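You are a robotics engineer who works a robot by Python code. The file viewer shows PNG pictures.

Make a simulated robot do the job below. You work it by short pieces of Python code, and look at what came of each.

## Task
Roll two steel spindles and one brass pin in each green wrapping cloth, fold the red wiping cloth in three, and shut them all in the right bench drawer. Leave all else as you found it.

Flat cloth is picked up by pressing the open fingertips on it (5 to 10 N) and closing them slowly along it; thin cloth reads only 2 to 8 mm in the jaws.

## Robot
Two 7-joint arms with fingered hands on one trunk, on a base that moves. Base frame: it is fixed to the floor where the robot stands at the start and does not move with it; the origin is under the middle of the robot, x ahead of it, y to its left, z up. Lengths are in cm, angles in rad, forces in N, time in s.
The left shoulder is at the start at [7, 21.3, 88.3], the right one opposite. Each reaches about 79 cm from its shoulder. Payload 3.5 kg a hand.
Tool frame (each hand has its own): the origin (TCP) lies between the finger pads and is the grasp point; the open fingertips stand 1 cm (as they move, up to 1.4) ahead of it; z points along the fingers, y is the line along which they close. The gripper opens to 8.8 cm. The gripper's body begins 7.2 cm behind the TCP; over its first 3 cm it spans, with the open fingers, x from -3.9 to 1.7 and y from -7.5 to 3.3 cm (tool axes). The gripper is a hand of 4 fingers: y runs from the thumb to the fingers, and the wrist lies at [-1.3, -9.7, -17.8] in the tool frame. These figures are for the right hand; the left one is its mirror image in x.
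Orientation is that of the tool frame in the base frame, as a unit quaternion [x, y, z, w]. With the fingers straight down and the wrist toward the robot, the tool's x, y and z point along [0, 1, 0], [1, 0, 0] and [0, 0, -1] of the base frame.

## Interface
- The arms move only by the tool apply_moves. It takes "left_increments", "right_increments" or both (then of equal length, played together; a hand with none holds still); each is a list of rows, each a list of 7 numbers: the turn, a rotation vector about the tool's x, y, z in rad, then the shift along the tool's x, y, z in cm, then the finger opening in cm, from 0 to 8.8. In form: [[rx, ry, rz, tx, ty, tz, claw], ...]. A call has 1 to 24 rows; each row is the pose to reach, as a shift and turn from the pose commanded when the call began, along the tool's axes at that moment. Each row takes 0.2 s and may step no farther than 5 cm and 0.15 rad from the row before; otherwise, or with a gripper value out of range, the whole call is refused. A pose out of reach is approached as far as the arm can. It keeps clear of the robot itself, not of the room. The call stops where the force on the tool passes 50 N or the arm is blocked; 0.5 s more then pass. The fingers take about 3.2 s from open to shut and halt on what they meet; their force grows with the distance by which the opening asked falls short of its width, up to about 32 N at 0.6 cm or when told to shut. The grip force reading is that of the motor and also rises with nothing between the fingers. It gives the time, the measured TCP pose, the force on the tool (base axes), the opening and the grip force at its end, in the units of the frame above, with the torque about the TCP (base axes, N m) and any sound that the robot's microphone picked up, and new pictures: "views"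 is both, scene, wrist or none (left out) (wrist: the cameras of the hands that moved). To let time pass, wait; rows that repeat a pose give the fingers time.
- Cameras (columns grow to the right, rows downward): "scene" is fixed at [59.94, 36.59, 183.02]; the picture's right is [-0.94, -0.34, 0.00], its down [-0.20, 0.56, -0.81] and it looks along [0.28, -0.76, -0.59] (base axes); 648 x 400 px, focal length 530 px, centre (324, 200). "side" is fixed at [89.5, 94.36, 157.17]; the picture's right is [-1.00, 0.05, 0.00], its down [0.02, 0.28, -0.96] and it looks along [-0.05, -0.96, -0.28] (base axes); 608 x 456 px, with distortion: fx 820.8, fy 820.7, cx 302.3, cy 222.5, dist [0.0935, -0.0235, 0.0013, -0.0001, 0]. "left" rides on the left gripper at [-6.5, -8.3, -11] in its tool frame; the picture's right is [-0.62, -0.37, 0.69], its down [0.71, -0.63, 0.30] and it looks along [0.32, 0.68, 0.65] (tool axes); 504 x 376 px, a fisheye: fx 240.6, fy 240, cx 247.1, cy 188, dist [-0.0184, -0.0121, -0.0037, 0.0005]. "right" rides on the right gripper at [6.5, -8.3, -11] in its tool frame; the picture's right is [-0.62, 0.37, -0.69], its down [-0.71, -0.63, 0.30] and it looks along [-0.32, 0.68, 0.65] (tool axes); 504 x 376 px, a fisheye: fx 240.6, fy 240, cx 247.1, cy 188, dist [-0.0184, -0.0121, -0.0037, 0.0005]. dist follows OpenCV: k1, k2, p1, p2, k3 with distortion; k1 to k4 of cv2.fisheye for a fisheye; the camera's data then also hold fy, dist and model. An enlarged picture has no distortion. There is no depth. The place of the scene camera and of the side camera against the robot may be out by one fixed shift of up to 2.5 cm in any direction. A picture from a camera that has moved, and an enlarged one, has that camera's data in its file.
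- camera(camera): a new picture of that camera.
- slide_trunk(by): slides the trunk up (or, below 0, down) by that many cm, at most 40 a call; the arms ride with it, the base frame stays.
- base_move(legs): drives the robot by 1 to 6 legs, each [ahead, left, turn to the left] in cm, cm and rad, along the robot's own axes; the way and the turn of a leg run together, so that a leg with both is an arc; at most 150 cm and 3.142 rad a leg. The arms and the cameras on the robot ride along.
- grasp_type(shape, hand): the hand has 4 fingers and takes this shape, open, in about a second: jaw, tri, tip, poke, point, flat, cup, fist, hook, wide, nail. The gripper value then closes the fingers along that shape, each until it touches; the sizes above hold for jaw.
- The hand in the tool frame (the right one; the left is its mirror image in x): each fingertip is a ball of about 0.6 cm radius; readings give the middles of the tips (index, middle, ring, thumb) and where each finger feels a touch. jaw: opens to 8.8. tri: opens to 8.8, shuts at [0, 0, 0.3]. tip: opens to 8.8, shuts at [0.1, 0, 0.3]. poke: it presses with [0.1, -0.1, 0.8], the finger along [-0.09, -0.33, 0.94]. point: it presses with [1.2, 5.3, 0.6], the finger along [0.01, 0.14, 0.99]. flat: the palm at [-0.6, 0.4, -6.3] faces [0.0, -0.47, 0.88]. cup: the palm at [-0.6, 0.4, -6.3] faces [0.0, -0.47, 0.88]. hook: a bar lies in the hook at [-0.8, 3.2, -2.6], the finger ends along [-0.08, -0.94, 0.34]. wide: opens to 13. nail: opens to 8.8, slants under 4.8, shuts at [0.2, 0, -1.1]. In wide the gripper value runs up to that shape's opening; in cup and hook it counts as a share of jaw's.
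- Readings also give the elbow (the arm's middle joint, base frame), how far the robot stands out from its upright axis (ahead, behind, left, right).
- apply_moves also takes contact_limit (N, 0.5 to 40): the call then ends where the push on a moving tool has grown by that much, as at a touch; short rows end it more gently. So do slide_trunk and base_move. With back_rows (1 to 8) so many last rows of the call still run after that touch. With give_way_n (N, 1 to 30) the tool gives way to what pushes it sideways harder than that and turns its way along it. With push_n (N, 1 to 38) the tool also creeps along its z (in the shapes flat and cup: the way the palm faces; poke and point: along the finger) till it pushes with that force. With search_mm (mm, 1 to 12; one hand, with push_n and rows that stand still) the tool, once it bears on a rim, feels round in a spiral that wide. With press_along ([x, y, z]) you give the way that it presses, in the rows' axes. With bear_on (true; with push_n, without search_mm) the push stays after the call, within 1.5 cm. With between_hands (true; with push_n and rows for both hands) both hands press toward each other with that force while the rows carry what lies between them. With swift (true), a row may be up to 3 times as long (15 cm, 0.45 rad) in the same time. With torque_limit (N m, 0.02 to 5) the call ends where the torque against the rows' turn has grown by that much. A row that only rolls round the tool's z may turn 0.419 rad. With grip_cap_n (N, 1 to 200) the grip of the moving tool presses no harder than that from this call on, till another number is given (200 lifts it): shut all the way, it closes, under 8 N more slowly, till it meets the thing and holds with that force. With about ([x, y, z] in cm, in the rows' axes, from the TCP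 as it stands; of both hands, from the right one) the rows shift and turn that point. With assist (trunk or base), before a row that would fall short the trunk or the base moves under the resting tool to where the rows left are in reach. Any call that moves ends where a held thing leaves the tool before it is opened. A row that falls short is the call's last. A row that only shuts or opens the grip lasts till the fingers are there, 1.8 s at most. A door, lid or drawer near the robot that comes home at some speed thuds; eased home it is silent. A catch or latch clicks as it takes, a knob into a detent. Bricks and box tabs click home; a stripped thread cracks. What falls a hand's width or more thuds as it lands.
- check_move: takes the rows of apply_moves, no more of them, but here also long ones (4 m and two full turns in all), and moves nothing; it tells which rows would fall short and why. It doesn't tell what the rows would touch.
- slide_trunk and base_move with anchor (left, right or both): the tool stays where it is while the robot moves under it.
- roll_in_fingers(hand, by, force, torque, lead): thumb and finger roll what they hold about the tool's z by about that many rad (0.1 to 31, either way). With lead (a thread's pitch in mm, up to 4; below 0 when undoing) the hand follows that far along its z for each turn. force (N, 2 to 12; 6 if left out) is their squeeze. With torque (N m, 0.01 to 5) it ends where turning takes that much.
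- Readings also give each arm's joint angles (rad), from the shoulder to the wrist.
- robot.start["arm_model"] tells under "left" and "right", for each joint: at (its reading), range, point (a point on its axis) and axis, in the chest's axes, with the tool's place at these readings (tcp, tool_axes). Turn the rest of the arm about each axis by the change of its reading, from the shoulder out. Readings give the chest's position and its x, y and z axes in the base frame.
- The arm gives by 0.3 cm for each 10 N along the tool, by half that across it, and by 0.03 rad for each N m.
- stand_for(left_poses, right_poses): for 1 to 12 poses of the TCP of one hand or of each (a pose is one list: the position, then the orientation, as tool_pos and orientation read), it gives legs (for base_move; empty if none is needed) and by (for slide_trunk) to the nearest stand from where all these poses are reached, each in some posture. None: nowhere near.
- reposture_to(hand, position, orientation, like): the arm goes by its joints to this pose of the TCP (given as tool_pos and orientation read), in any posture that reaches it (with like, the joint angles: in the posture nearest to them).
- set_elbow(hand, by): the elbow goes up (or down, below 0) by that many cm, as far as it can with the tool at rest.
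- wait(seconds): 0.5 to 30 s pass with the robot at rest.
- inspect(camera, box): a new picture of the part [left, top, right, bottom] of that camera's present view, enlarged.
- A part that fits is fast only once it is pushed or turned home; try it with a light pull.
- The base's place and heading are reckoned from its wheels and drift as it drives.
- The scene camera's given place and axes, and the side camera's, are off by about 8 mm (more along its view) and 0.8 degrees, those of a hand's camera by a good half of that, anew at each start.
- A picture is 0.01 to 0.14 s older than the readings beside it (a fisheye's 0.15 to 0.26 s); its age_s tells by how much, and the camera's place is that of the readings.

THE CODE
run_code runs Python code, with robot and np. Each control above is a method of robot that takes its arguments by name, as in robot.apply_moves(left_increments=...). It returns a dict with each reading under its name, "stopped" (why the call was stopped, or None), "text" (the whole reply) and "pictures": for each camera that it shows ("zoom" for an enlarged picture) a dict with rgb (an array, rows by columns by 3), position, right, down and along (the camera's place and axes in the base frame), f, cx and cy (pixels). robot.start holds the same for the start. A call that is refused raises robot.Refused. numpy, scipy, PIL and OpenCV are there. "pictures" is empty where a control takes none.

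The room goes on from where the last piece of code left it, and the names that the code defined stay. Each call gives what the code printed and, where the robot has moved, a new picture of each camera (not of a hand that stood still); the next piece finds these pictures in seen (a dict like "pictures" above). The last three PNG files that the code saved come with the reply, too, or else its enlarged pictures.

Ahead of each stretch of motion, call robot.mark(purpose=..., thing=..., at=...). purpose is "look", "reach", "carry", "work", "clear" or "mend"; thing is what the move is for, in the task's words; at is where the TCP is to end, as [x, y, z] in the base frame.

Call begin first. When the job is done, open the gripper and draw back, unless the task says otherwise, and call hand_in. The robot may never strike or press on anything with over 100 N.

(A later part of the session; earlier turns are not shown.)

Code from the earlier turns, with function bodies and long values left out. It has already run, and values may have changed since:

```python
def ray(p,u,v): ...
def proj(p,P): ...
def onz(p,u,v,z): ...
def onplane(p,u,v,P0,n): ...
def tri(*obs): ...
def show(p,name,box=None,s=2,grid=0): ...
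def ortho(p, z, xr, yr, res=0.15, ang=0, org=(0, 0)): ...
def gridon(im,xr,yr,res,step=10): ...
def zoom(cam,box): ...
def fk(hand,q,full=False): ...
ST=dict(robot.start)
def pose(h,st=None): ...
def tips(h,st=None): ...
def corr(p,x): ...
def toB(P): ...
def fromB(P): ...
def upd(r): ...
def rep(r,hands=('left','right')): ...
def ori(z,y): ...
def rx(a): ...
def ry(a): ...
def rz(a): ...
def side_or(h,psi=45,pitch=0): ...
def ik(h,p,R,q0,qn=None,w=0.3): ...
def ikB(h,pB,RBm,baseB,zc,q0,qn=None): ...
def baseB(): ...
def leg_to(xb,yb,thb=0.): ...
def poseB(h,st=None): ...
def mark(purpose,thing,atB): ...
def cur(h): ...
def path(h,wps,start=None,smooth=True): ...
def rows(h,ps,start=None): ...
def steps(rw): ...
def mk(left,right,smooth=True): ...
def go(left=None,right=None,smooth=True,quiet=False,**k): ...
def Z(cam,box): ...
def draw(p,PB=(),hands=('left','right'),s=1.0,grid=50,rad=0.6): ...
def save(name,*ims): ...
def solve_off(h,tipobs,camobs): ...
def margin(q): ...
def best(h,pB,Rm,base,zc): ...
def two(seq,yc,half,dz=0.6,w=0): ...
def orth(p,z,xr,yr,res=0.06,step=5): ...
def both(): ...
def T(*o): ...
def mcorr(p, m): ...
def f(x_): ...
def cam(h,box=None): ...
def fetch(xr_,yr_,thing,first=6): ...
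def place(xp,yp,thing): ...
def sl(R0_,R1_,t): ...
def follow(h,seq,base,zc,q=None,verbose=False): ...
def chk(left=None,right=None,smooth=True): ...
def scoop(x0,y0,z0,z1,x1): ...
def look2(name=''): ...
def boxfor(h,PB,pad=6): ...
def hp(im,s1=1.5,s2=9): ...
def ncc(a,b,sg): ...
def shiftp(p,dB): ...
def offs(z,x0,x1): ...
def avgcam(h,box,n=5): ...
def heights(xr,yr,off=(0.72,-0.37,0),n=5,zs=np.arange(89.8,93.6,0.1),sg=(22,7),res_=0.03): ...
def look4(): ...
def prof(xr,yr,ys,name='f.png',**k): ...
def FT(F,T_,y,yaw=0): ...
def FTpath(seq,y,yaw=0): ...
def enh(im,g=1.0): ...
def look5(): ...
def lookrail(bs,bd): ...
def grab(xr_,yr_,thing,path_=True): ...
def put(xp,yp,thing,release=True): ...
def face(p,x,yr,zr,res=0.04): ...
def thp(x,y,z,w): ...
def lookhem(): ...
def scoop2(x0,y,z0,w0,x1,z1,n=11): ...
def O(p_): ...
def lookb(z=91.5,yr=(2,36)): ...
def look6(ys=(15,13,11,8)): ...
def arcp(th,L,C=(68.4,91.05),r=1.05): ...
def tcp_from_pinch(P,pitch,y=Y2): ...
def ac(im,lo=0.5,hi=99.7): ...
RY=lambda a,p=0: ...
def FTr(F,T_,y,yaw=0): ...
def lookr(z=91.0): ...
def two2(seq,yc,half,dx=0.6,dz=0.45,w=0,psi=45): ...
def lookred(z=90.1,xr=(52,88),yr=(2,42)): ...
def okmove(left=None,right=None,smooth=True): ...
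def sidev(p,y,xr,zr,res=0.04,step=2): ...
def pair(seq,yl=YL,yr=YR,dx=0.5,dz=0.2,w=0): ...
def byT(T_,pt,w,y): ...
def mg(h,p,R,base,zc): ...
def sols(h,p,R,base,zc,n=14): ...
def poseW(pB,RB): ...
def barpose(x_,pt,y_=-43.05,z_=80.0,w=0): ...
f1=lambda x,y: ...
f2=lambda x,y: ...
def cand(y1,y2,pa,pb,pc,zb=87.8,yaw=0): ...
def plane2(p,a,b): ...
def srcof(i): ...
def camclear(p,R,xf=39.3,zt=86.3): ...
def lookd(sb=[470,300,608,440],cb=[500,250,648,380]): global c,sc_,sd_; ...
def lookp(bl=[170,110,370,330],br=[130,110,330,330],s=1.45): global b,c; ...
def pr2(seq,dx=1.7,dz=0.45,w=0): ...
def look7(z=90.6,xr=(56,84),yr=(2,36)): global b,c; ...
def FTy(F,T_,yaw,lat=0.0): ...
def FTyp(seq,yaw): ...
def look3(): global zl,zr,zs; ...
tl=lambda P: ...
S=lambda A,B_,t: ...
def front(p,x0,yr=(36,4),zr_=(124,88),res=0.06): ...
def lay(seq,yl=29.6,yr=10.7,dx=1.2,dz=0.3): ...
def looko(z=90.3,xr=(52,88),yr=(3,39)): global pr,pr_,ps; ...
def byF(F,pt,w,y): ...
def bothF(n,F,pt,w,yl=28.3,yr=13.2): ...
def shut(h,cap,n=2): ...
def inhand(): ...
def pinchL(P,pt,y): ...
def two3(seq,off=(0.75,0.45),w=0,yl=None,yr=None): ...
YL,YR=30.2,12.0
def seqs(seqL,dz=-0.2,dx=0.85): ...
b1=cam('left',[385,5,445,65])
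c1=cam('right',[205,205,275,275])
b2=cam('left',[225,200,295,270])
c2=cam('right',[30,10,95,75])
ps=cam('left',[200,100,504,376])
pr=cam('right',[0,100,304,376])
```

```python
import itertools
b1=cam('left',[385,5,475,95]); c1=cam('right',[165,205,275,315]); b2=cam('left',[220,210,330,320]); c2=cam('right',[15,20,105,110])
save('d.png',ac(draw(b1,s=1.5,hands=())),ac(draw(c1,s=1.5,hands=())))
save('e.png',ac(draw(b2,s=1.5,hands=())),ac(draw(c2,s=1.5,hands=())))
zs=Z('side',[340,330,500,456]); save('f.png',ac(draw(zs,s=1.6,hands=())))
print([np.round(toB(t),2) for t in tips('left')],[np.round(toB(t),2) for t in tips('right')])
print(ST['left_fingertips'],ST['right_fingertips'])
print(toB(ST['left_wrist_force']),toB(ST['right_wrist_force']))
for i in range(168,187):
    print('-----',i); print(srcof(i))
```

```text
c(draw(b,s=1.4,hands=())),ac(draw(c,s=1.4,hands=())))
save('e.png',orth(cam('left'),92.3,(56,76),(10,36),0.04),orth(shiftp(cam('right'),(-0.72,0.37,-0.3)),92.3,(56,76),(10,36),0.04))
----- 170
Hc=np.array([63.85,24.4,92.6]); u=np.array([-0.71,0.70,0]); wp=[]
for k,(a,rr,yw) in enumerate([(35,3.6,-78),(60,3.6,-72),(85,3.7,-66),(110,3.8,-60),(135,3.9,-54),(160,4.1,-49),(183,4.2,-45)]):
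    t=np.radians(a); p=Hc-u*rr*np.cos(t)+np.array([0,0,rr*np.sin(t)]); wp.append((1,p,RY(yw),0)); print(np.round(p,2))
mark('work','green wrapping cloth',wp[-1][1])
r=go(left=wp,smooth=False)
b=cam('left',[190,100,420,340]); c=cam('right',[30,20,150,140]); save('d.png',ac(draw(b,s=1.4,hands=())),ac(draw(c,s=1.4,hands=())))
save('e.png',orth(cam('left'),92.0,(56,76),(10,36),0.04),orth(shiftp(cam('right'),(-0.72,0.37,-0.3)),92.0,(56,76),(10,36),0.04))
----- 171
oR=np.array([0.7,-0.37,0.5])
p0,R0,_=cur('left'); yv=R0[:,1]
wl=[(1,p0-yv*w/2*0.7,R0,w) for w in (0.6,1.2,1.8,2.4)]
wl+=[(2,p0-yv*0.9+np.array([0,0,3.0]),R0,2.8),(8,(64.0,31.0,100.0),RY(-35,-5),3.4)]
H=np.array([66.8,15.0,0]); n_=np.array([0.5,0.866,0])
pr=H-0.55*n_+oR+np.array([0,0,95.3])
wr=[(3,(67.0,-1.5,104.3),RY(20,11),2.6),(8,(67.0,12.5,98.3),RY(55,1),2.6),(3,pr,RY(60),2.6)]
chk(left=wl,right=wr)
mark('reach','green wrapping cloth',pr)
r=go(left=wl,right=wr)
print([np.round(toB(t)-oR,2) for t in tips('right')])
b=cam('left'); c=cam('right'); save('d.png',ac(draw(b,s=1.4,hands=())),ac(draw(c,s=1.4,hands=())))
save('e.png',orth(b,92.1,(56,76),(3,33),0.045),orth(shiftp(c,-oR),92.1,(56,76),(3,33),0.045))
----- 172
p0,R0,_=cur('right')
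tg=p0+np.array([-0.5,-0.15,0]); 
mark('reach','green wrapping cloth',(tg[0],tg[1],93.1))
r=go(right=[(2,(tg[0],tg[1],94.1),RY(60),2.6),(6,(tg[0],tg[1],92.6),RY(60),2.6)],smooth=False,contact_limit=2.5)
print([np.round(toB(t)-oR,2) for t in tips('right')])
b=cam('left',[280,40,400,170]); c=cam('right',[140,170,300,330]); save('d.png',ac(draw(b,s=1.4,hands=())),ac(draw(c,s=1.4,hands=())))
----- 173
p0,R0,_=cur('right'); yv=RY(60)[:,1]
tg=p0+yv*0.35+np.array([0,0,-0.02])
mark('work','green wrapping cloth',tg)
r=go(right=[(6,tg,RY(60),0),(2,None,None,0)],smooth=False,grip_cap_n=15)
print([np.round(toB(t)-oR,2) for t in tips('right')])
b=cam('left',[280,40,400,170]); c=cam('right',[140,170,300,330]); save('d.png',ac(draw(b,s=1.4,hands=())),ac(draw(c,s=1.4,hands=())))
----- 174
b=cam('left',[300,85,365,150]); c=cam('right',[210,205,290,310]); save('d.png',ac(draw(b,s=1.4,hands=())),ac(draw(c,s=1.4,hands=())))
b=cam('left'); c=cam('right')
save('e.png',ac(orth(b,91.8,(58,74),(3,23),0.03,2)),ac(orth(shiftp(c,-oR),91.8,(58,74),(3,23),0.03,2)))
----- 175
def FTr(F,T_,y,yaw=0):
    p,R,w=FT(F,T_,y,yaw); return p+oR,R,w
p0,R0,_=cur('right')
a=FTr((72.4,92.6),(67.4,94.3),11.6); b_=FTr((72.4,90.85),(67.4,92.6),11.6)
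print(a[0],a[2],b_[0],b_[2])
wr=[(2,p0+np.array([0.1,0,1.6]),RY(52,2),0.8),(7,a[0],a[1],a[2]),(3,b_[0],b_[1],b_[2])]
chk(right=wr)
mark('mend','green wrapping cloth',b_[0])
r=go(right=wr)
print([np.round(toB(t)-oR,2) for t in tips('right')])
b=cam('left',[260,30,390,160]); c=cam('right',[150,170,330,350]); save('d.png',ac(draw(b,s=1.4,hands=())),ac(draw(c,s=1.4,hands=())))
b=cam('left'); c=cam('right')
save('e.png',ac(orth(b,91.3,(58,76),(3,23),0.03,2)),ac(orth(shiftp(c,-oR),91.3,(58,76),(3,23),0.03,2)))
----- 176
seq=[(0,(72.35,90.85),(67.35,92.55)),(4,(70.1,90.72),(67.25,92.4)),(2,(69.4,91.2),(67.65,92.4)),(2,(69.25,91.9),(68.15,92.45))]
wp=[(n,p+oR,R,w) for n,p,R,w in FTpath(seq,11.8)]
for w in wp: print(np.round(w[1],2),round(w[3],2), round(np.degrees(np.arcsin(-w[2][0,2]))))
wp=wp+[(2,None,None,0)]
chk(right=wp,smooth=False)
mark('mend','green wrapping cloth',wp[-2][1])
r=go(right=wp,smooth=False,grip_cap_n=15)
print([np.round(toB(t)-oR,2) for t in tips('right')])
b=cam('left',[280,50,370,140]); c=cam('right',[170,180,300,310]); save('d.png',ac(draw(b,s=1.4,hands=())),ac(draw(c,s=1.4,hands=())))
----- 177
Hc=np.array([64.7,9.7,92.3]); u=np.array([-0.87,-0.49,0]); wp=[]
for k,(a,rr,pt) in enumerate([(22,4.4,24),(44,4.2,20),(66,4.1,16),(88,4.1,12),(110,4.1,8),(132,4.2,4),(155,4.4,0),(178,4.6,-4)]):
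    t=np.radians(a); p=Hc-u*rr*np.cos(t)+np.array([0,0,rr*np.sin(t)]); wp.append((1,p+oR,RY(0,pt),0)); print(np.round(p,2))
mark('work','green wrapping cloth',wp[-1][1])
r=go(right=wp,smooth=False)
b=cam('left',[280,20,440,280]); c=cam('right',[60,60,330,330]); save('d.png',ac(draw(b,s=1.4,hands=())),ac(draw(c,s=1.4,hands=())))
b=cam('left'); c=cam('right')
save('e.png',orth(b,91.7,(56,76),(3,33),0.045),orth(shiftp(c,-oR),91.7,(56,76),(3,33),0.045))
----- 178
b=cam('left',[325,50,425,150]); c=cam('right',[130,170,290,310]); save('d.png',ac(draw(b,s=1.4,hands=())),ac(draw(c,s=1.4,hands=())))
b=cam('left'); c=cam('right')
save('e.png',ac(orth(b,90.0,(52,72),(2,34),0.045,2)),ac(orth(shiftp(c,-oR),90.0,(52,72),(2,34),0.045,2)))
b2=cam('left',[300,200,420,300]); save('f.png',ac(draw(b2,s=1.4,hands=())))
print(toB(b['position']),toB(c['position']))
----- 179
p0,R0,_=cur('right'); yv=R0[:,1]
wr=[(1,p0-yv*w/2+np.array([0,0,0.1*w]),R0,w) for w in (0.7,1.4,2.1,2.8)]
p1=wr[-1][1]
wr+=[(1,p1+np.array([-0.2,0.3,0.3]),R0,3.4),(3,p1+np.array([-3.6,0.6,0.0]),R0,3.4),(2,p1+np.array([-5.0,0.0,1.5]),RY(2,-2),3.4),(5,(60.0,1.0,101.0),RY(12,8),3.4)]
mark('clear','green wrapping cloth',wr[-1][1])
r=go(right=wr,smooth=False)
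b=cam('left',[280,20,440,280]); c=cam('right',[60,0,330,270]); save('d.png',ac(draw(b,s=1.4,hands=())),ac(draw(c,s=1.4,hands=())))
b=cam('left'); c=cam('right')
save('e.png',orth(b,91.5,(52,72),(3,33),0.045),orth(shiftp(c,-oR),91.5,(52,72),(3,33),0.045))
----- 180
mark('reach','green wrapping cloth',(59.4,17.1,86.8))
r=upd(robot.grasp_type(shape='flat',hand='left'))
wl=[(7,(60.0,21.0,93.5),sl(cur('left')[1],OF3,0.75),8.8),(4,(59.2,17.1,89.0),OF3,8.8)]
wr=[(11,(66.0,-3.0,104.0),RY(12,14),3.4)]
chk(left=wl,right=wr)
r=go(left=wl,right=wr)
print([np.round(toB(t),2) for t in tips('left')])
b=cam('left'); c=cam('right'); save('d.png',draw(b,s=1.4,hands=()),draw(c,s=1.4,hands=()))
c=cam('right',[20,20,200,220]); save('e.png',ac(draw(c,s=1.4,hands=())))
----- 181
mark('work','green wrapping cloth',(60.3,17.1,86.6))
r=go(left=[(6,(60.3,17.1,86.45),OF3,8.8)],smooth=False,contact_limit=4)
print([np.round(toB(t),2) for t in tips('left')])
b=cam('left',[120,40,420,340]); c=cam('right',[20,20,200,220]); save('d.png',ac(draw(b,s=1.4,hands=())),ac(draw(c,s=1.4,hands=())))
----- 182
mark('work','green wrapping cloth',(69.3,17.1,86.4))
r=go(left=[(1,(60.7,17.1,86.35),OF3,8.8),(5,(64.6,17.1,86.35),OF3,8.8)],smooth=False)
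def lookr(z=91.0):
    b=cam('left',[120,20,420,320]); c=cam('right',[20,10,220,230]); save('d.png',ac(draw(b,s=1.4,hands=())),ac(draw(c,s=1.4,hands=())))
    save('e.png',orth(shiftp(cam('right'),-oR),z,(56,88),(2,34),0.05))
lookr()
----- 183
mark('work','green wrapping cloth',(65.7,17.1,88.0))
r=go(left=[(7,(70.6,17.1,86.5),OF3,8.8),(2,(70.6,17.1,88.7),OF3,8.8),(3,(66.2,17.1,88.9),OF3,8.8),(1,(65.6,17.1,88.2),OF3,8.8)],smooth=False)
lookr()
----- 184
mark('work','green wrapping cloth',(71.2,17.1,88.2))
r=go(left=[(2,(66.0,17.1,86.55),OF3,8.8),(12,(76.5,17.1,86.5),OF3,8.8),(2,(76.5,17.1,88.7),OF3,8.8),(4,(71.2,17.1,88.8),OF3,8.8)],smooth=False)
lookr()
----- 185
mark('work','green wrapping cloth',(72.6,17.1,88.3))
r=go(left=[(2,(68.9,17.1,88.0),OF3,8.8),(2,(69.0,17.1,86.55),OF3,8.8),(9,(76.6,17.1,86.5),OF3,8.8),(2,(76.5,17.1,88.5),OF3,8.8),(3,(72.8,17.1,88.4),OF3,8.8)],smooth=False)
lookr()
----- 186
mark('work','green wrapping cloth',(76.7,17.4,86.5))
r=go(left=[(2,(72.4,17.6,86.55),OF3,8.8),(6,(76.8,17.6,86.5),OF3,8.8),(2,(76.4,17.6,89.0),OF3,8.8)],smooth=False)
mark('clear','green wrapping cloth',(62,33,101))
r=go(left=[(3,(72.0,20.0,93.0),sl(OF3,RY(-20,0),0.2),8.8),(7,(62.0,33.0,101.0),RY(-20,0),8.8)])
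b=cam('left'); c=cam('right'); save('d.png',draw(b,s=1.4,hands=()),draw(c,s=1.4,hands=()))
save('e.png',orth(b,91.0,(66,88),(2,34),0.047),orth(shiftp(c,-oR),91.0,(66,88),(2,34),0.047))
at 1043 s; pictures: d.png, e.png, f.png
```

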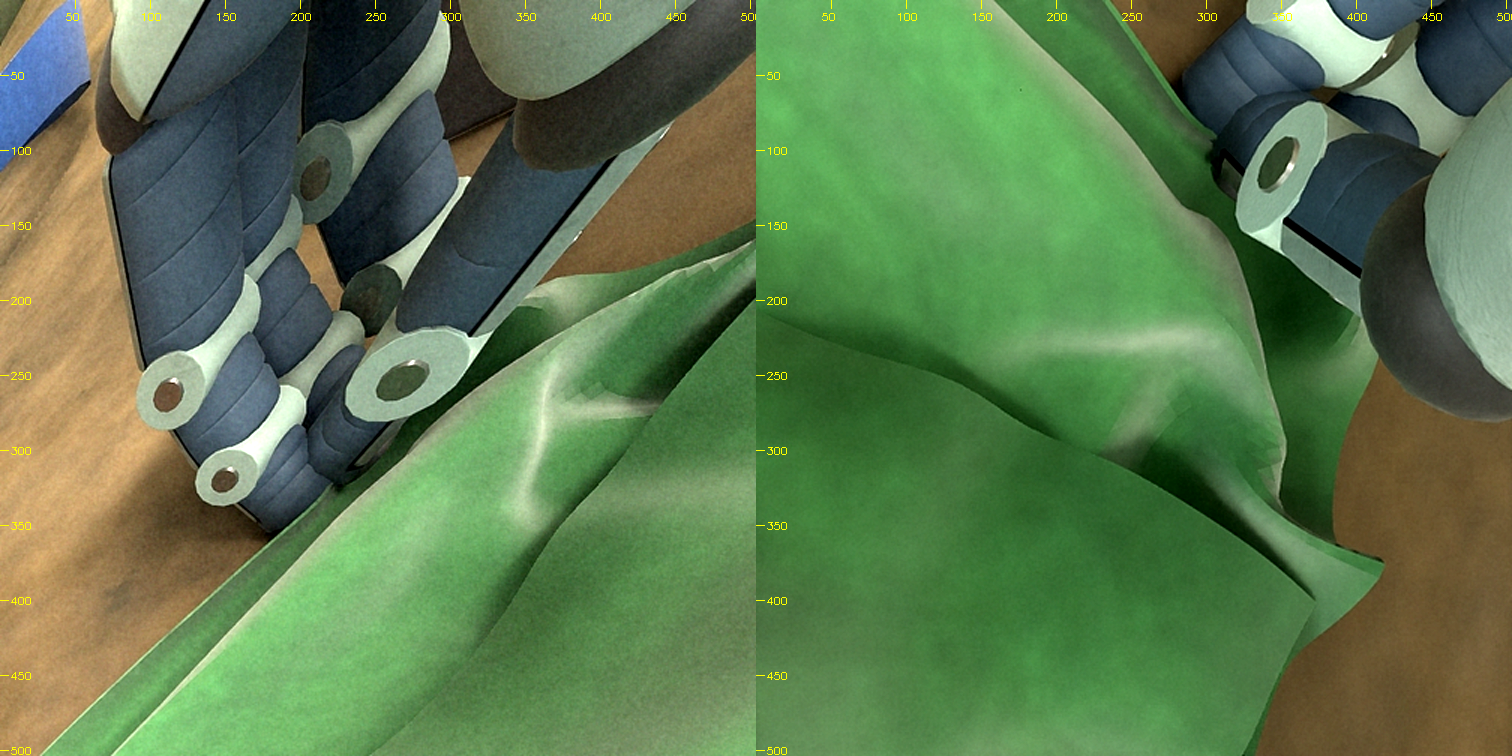

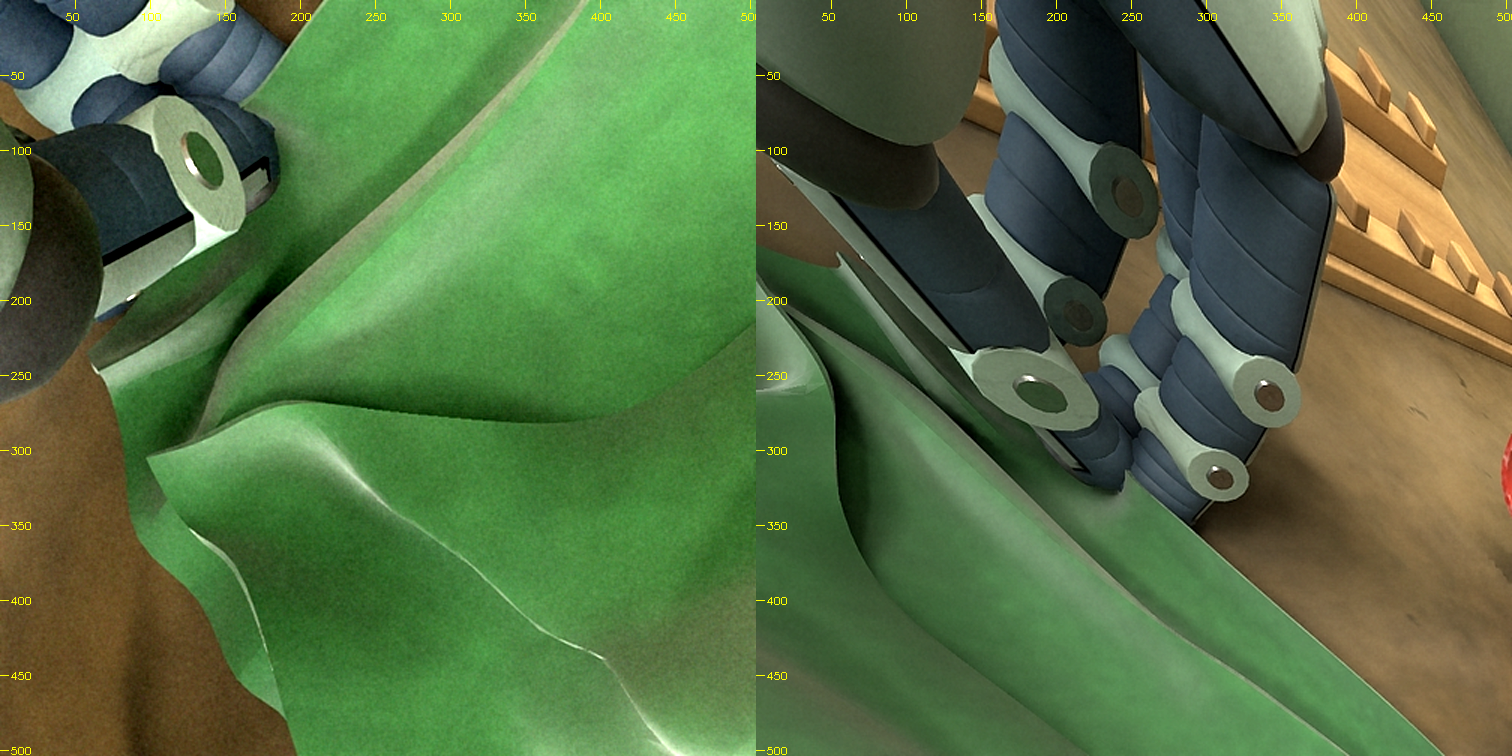

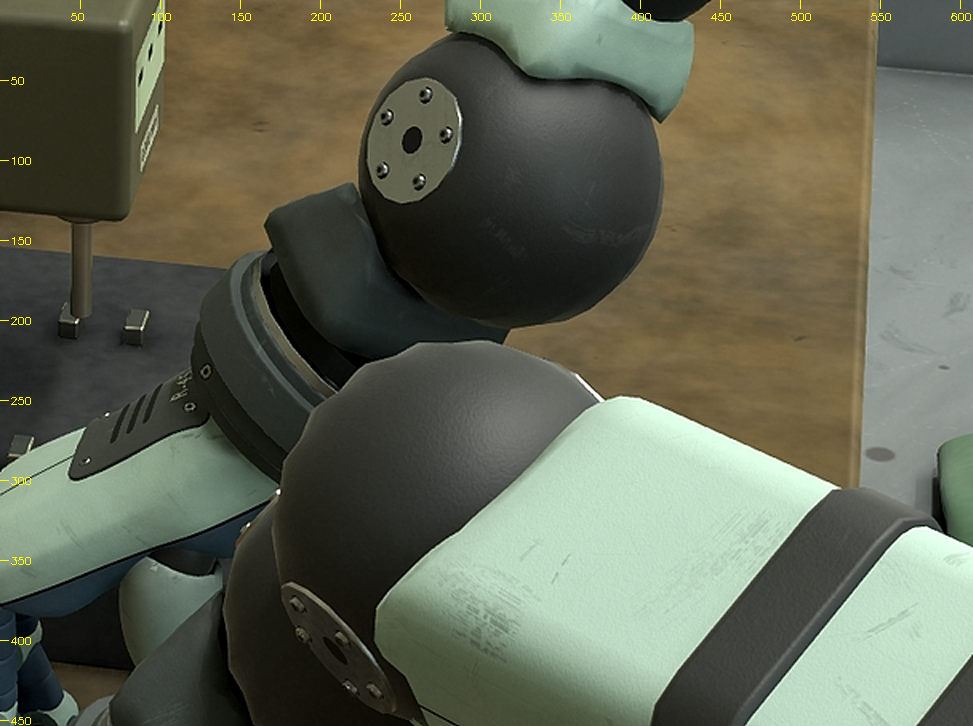

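```python
sq=[(0,(78.35,91.05),(77.1,91.05)),(2,(79.3,92.2),(77.1,92.4)),(2,(79.6,92.8),(76.3,93.2)),(3,(79.8,92.8),(74.8,93.2)),(2,(79.8,91.9),(74.2,92.1))]
wl,wr=seqs(sq,dz=-0.15,dx=0.9)
chk(wl,wr,False)
mark('mend','green wrapping cloth',wl[-1][1])
if okmove(wl,wr,False):
    r=go(wl,wr,smooth=False)
    print([np.round(toB(t),2) for t in tips('left')],[np.round(toB(t),2) for t in tips('right')])
    b1=cam('left',[375,5,485,115]); c1=cam('right',[150,170,310,330]); b2=cam('left',[190,170,350,330]); c2=cam('right',[5,10,115,120])
    save('d.png',ac(draw(b1,s=1.5,hands=())),ac(draw(c1,s=1.5,hands=())))
    save('e.png',ac(draw(b2,s=1.5,hands=())),ac(draw(c2,s=1.5,hands=())))
```

```text
{'left_increments': (9, (0.95, 0.06)), 'right_increments': (9, (0.96, 0.057))} ['every row is in reach']
t 1045.1 stopped: None
left B [76.92 30.26 92.09] z [-0.04  0.   -1.  ] y [ 1.   -0.   -0.04] F [0.77 0.22 0.  ] w 4.22 gf 0.2 q [ 1.16  0.33  2.    1.18  1.05  0.82 -1.17]
right B [77.89 12.02 91.93] z [-0.04 -0.   -1.  ] y [ 1.    0.   -0.04] F [-0.71 -0.42 -0.4 ] w 4.18 gf 0.0 q [ 1.43  0.3   1.48  1.13  0.94  0.5  -0.88]
[array([79.61, 29.79, 91.72]), array([79.53, 31.13, 91.65]), array([79.71, 32.56, 91.99]), array([74.08, 30.26, 91.89])] [array([80.69, 12.41, 91.53]), array([80.66, 11.09, 91.53]), array([80.71,  9.62, 91.78]), array([75.12, 12.06, 91.81])]
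at 1045 s; pictures: scene, right, left, side, d.png, e.png
```

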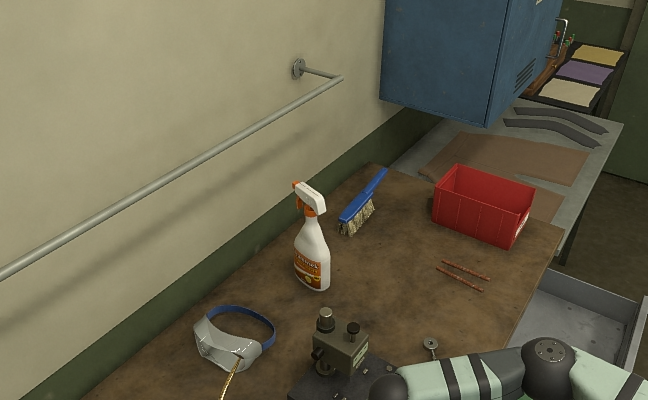

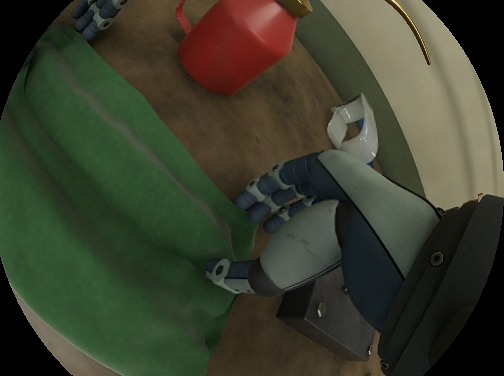

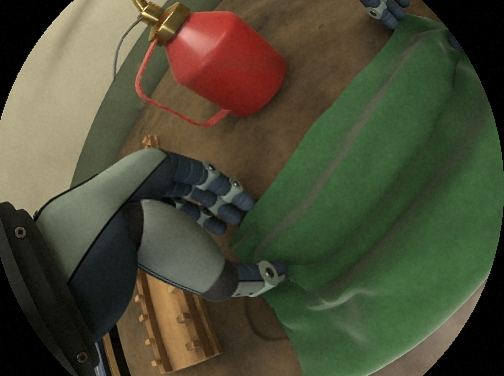

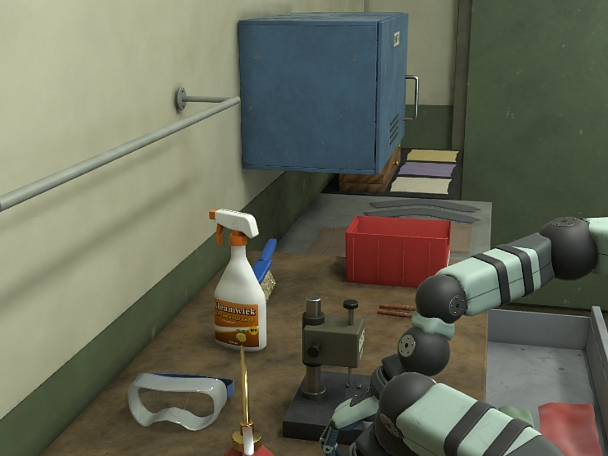

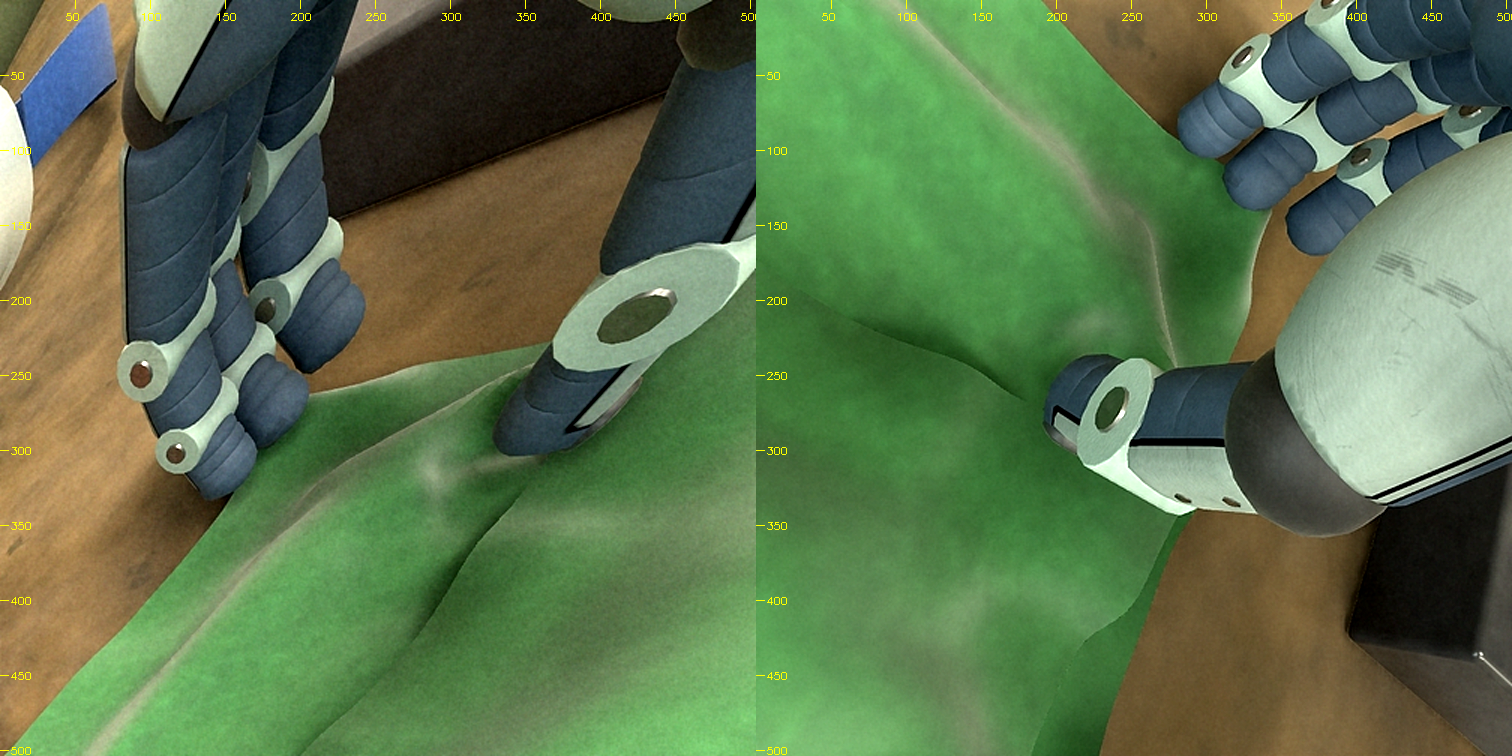

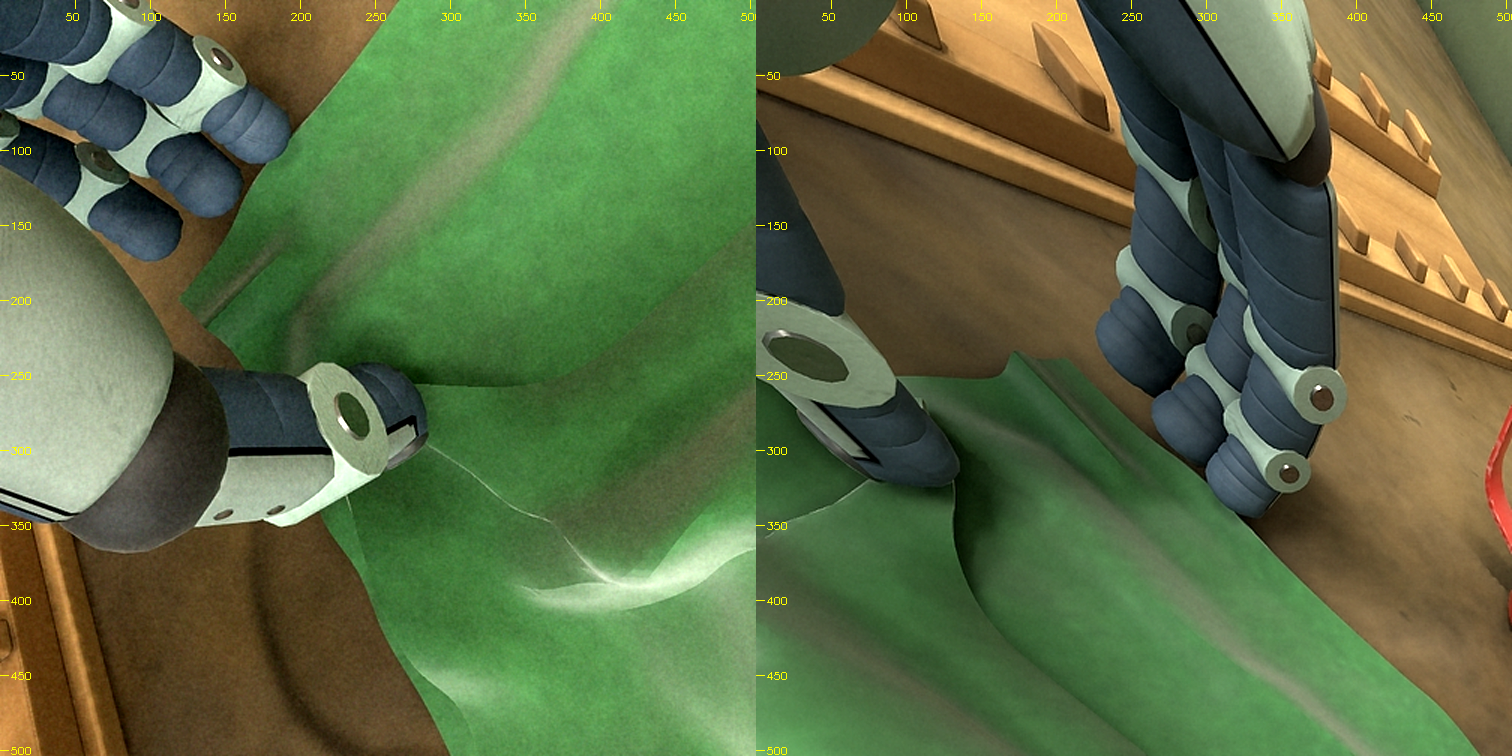

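```python
ps=cam('left',[150,100,454,376]); pr=cam('right',[50,100,354,376])
save('d.png',ac(orth(ps,90.35,(68,84),(18,38),0.03,1)),ac(orth(pr,90.2,(68,84),(4,24),0.03,1)))
a=cam('left',[330,0,504,170]); b=cam('right',[0,0,174,170])
save('e.png',ac(orth(b,90.2,(68,84),(18,38),0.03,1)),ac(orth(a,90.35,(68,84),(4,24),0.03,1)))
```

```text
at 1045 s; pictures: d.png, e.png
```

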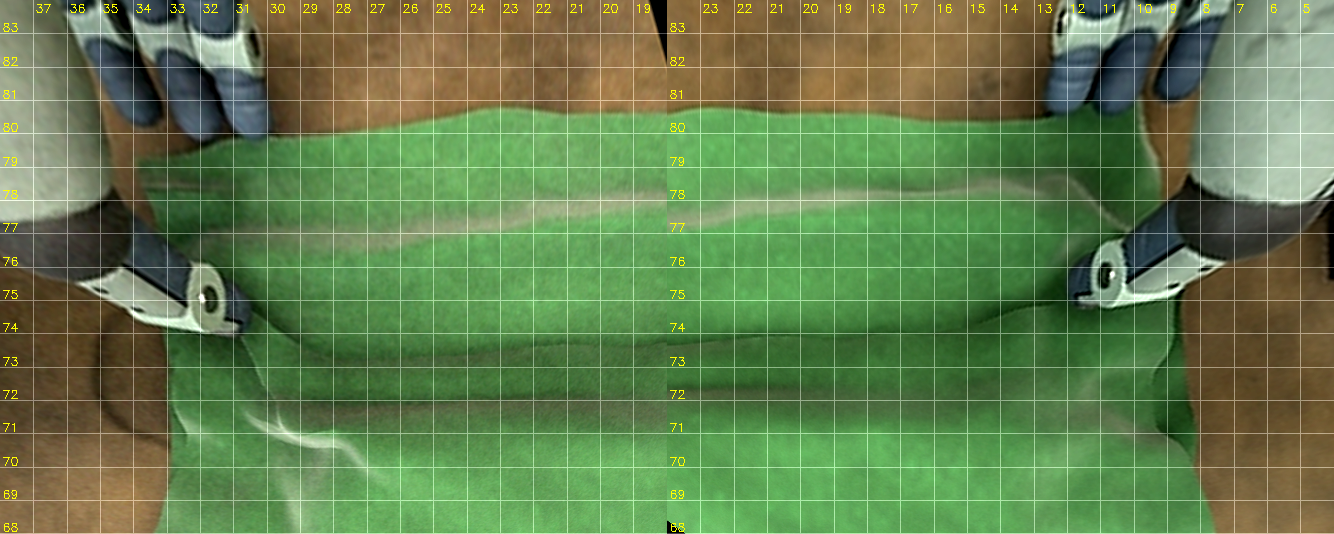

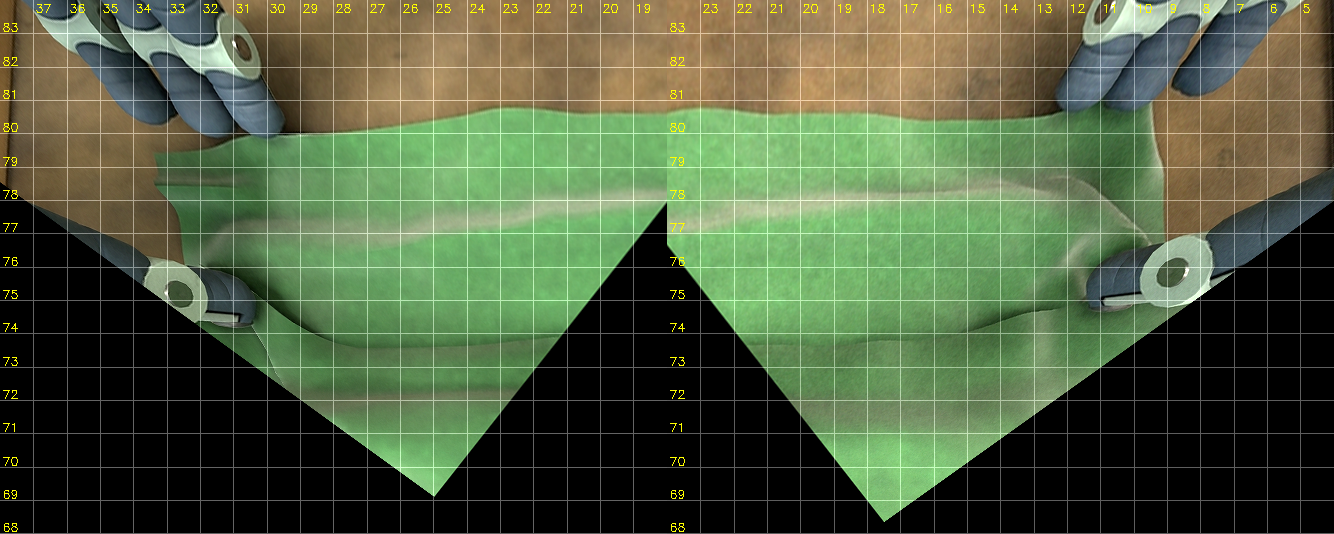

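```python
sL=[(0,(79.8,91.9),(74.2,92.1)),(2,(81.0,91.6),(75.3,91.9)),(3,(81.0,90.72),(75.4,90.68)),(9,(77.0,90.6),(75.75,90.6))]
sR=[(0,(80.7,91.75),(75.1,91.95)),(2,(81.9,91.45),(76.2,91.75)),(3,(81.9,90.54),(76.3,90.5)),(9,(77.9,90.42),(76.65,90.42))]
wl=FTpath(sL,YL)+[(2,None,None,0)]; wr=FTpath(sR,YR)+[(2,None,None,0)]
mark('work','green wrapping cloth',wl[-2][1])
if okmove(wl,wr,False):
    r=go(wl,wr,smooth=False,grip_cap_n=15)
    if min(ST['left_grip_force'],ST['right_grip_force'])<10: r=upd(robot.wait(seconds=0.6)); rep(r)
    print([np.round(toB(t),2) for t in tips('left')],[np.round(toB(t),2) for t in tips('right')])
    b1=cam('left',[385,0,475,90]); c1=cam('right',[165,185,275,295]); b2=cam('left',[210,190,320,300]); c2=cam('right',[15,10,105,100])
    save('d.png',ac(draw(b1,s=1.5,hands=())),ac(draw(c1,s=1.5,hands=())))
    save('e.png',ac(draw(b2,s=1.5,hands=())),ac(draw(c2,s=1.5,hands=())))
```

```text
t 1048.8 stopped: None
left B [76.45 30.24 91.02] z [ 0.01 -0.   -1.  ] y [1.   0.01 0.01] F [1.89 0.65 4.6 ] w 0.85 gf 14.7 q [ 1.11  0.37  1.98  1.25  0.96  0.87 -1.19]
right B [77.25 12.06 90.92] z [-0.  0. -1.] y [ 1.   -0.01 -0.  ] F [-0.56  0.15  3.3 ] w 0.71 gf 14.6 q [ 1.4   0.33  1.48  1.2   0.89  0.57 -0.87]
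left_touch [[-0.86, 0.94, 0.92], None, None, None]
right_touch [[0.77, 0.88, 0.97], None, None, None]
['left_touch: [[-0.86, 0.94, 0.92], -, -, -]', 'right_touch: [[0.77, 0.88, 0.97], -, -, -]']
[array([77.51, 29.63, 90.83]), array([77.14, 31.21, 90.94]), array([76.96, 32.45, 91.05]), array([76.41, 30.04, 91.15])] [array([78.17, 12.57, 90.59]), array([77.99, 11.17, 90.74]), array([77.73,  9.67, 90.89]), array([77.27, 12.19, 91.02])]
at 1049 s; pictures: scene, right, left, side, d.png, e.png
```

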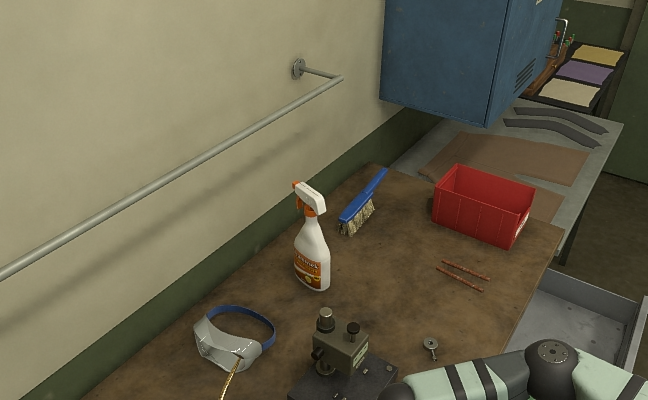

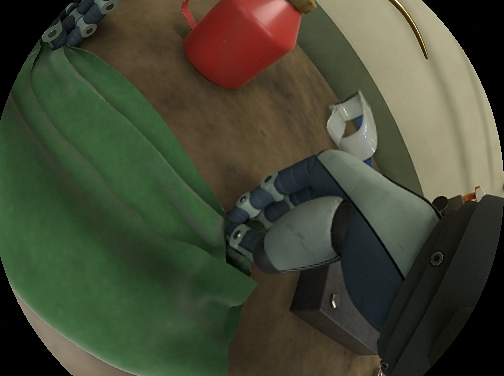

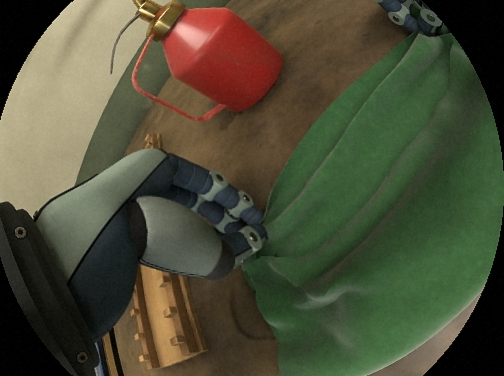

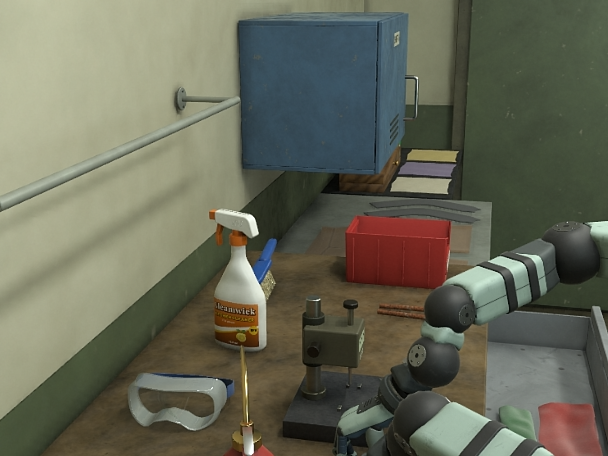

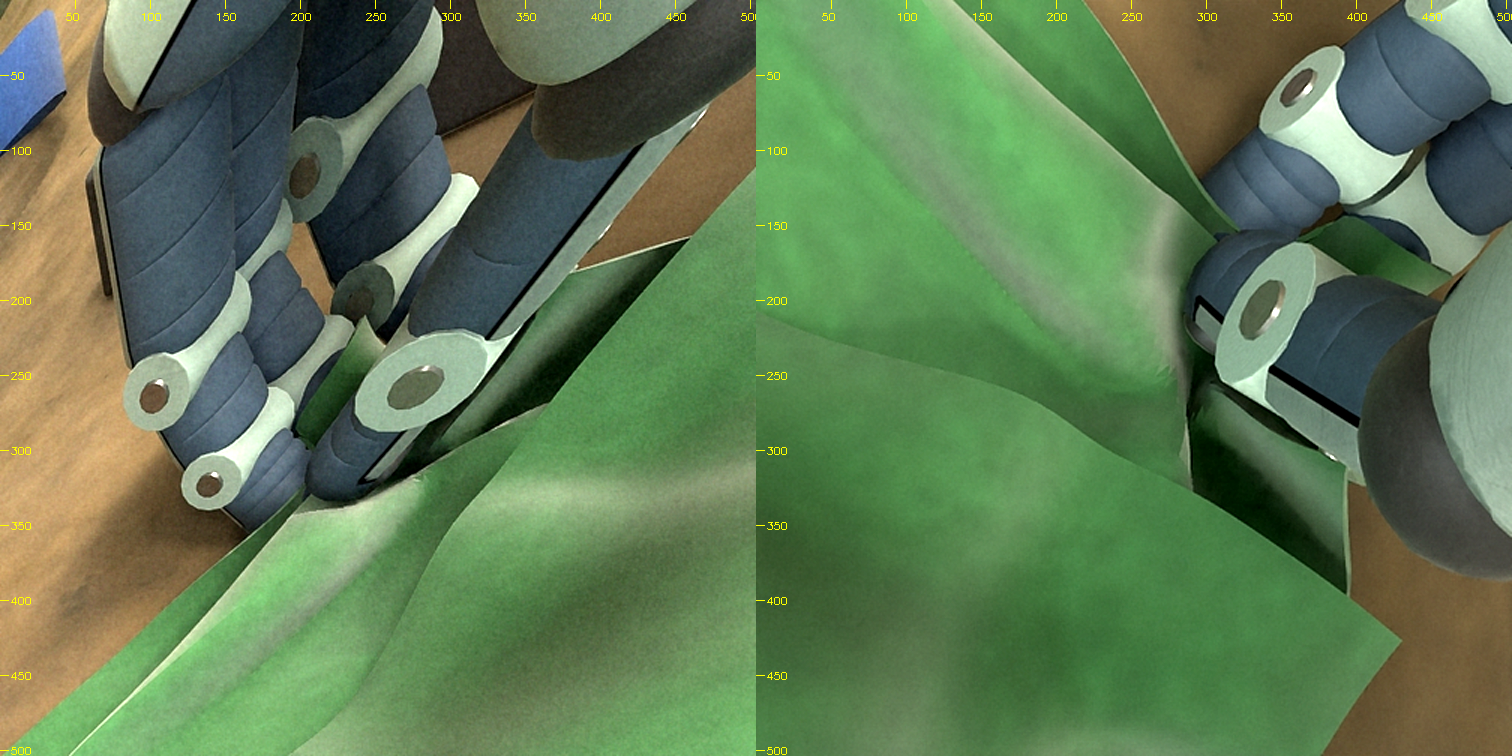

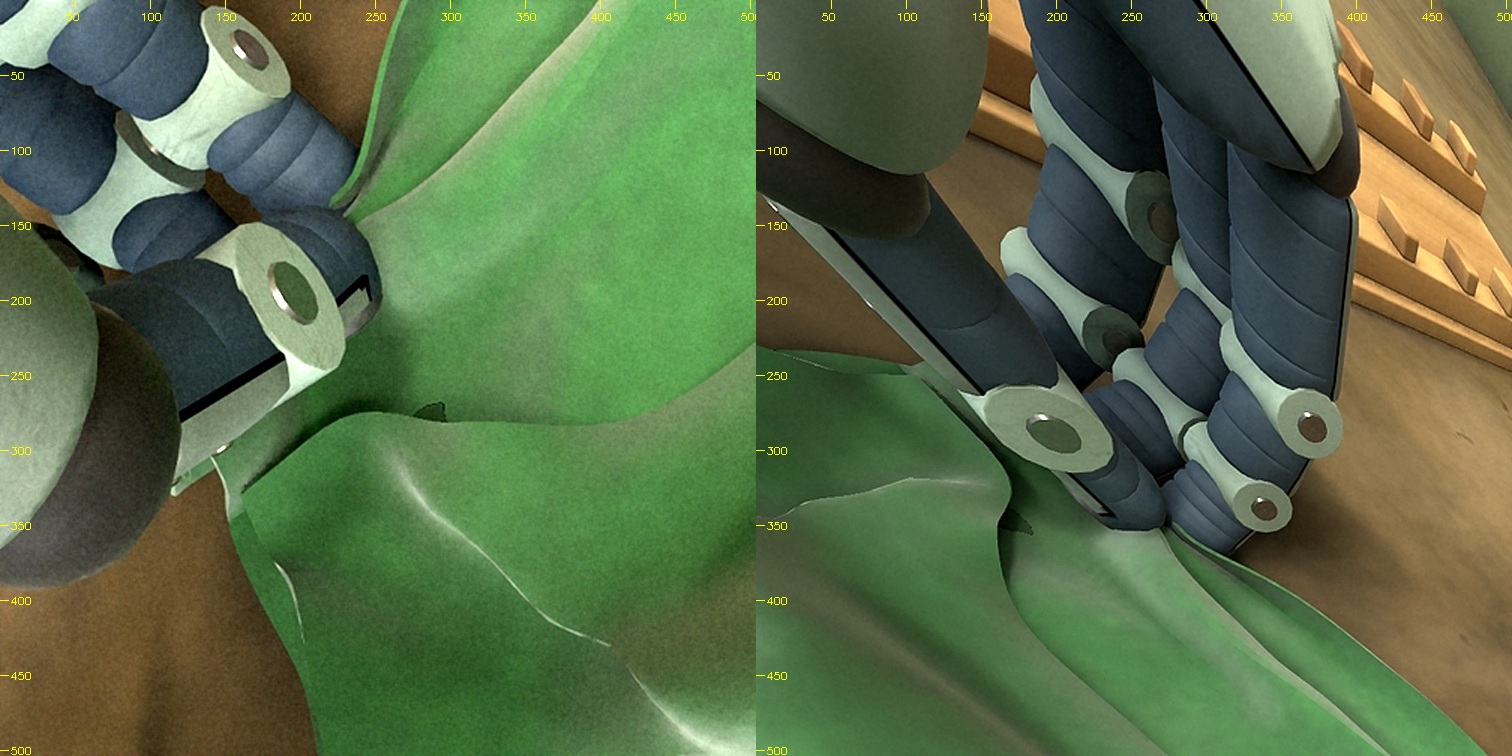

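```python
seq=[(2,(76.55,91.7),0),(2,(76.4,92.9),0)]
Lw,Rw=two3(seq,off=(0.8,-0.1))
mark('work','green wrapping cloth',Lw[-1][1])
if okmove(Lw,Rw):
    r=go(Lw,Rw)
    print([np.round(toB(t),2) for t in tips('left')],[np.round(toB(t),2) for t in tips('right')])
    b1=cam('left',[385,0,475,90]); c1=cam('right',[165,185,275,295]); b2=cam('left',[210,190,320,300]); c2=cam('right',[15,10,105,100])
    save('d.png',ac(draw(b1,s=1.5,hands=())),ac(draw(c1,s=1.5,hands=())))
    save('e.png',ac(draw(b2,s=1.5,hands=())),ac(draw(c2,s=1.5,hands=())))
```

```text
t 1050.2 stopped: stopped in row 4 (left hand): the held thing left the tool; the commanded pose is now the measured one
left B [76.38 30.17 93.03] z [ 0.    0.01 -1.  ] y [ 1. -0.  0.] F [0.48 0.14 0.3 ] w 0.0 gf 0.1 q [ 1.15  0.36  2.01  1.27  1.06  0.88 -1.14]
right B [77.22 11.89 92.83] z [-0.  0. -1.] y [ 1.  0. -0.] F [-0.75 -0.64 -0.8 ] w 0.48 gf 15.2 q [ 1.43  0.35  1.5   1.24  0.94  0.56 -0.84]
[array([77.12, 29.64, 92.63]), array([76.96, 31.11, 92.75]), array([76.63, 32.52, 93.06]), array([76.28, 30.24, 92.99])] [array([77.87, 12.51, 92.54]), array([77.95, 10.98, 92.61]), array([77.5 ,  9.45, 92.9 ]), array([77.23, 12.02, 92.93])]
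at 1050 s; pictures: scene, right, left, side, d.png, e.png
```

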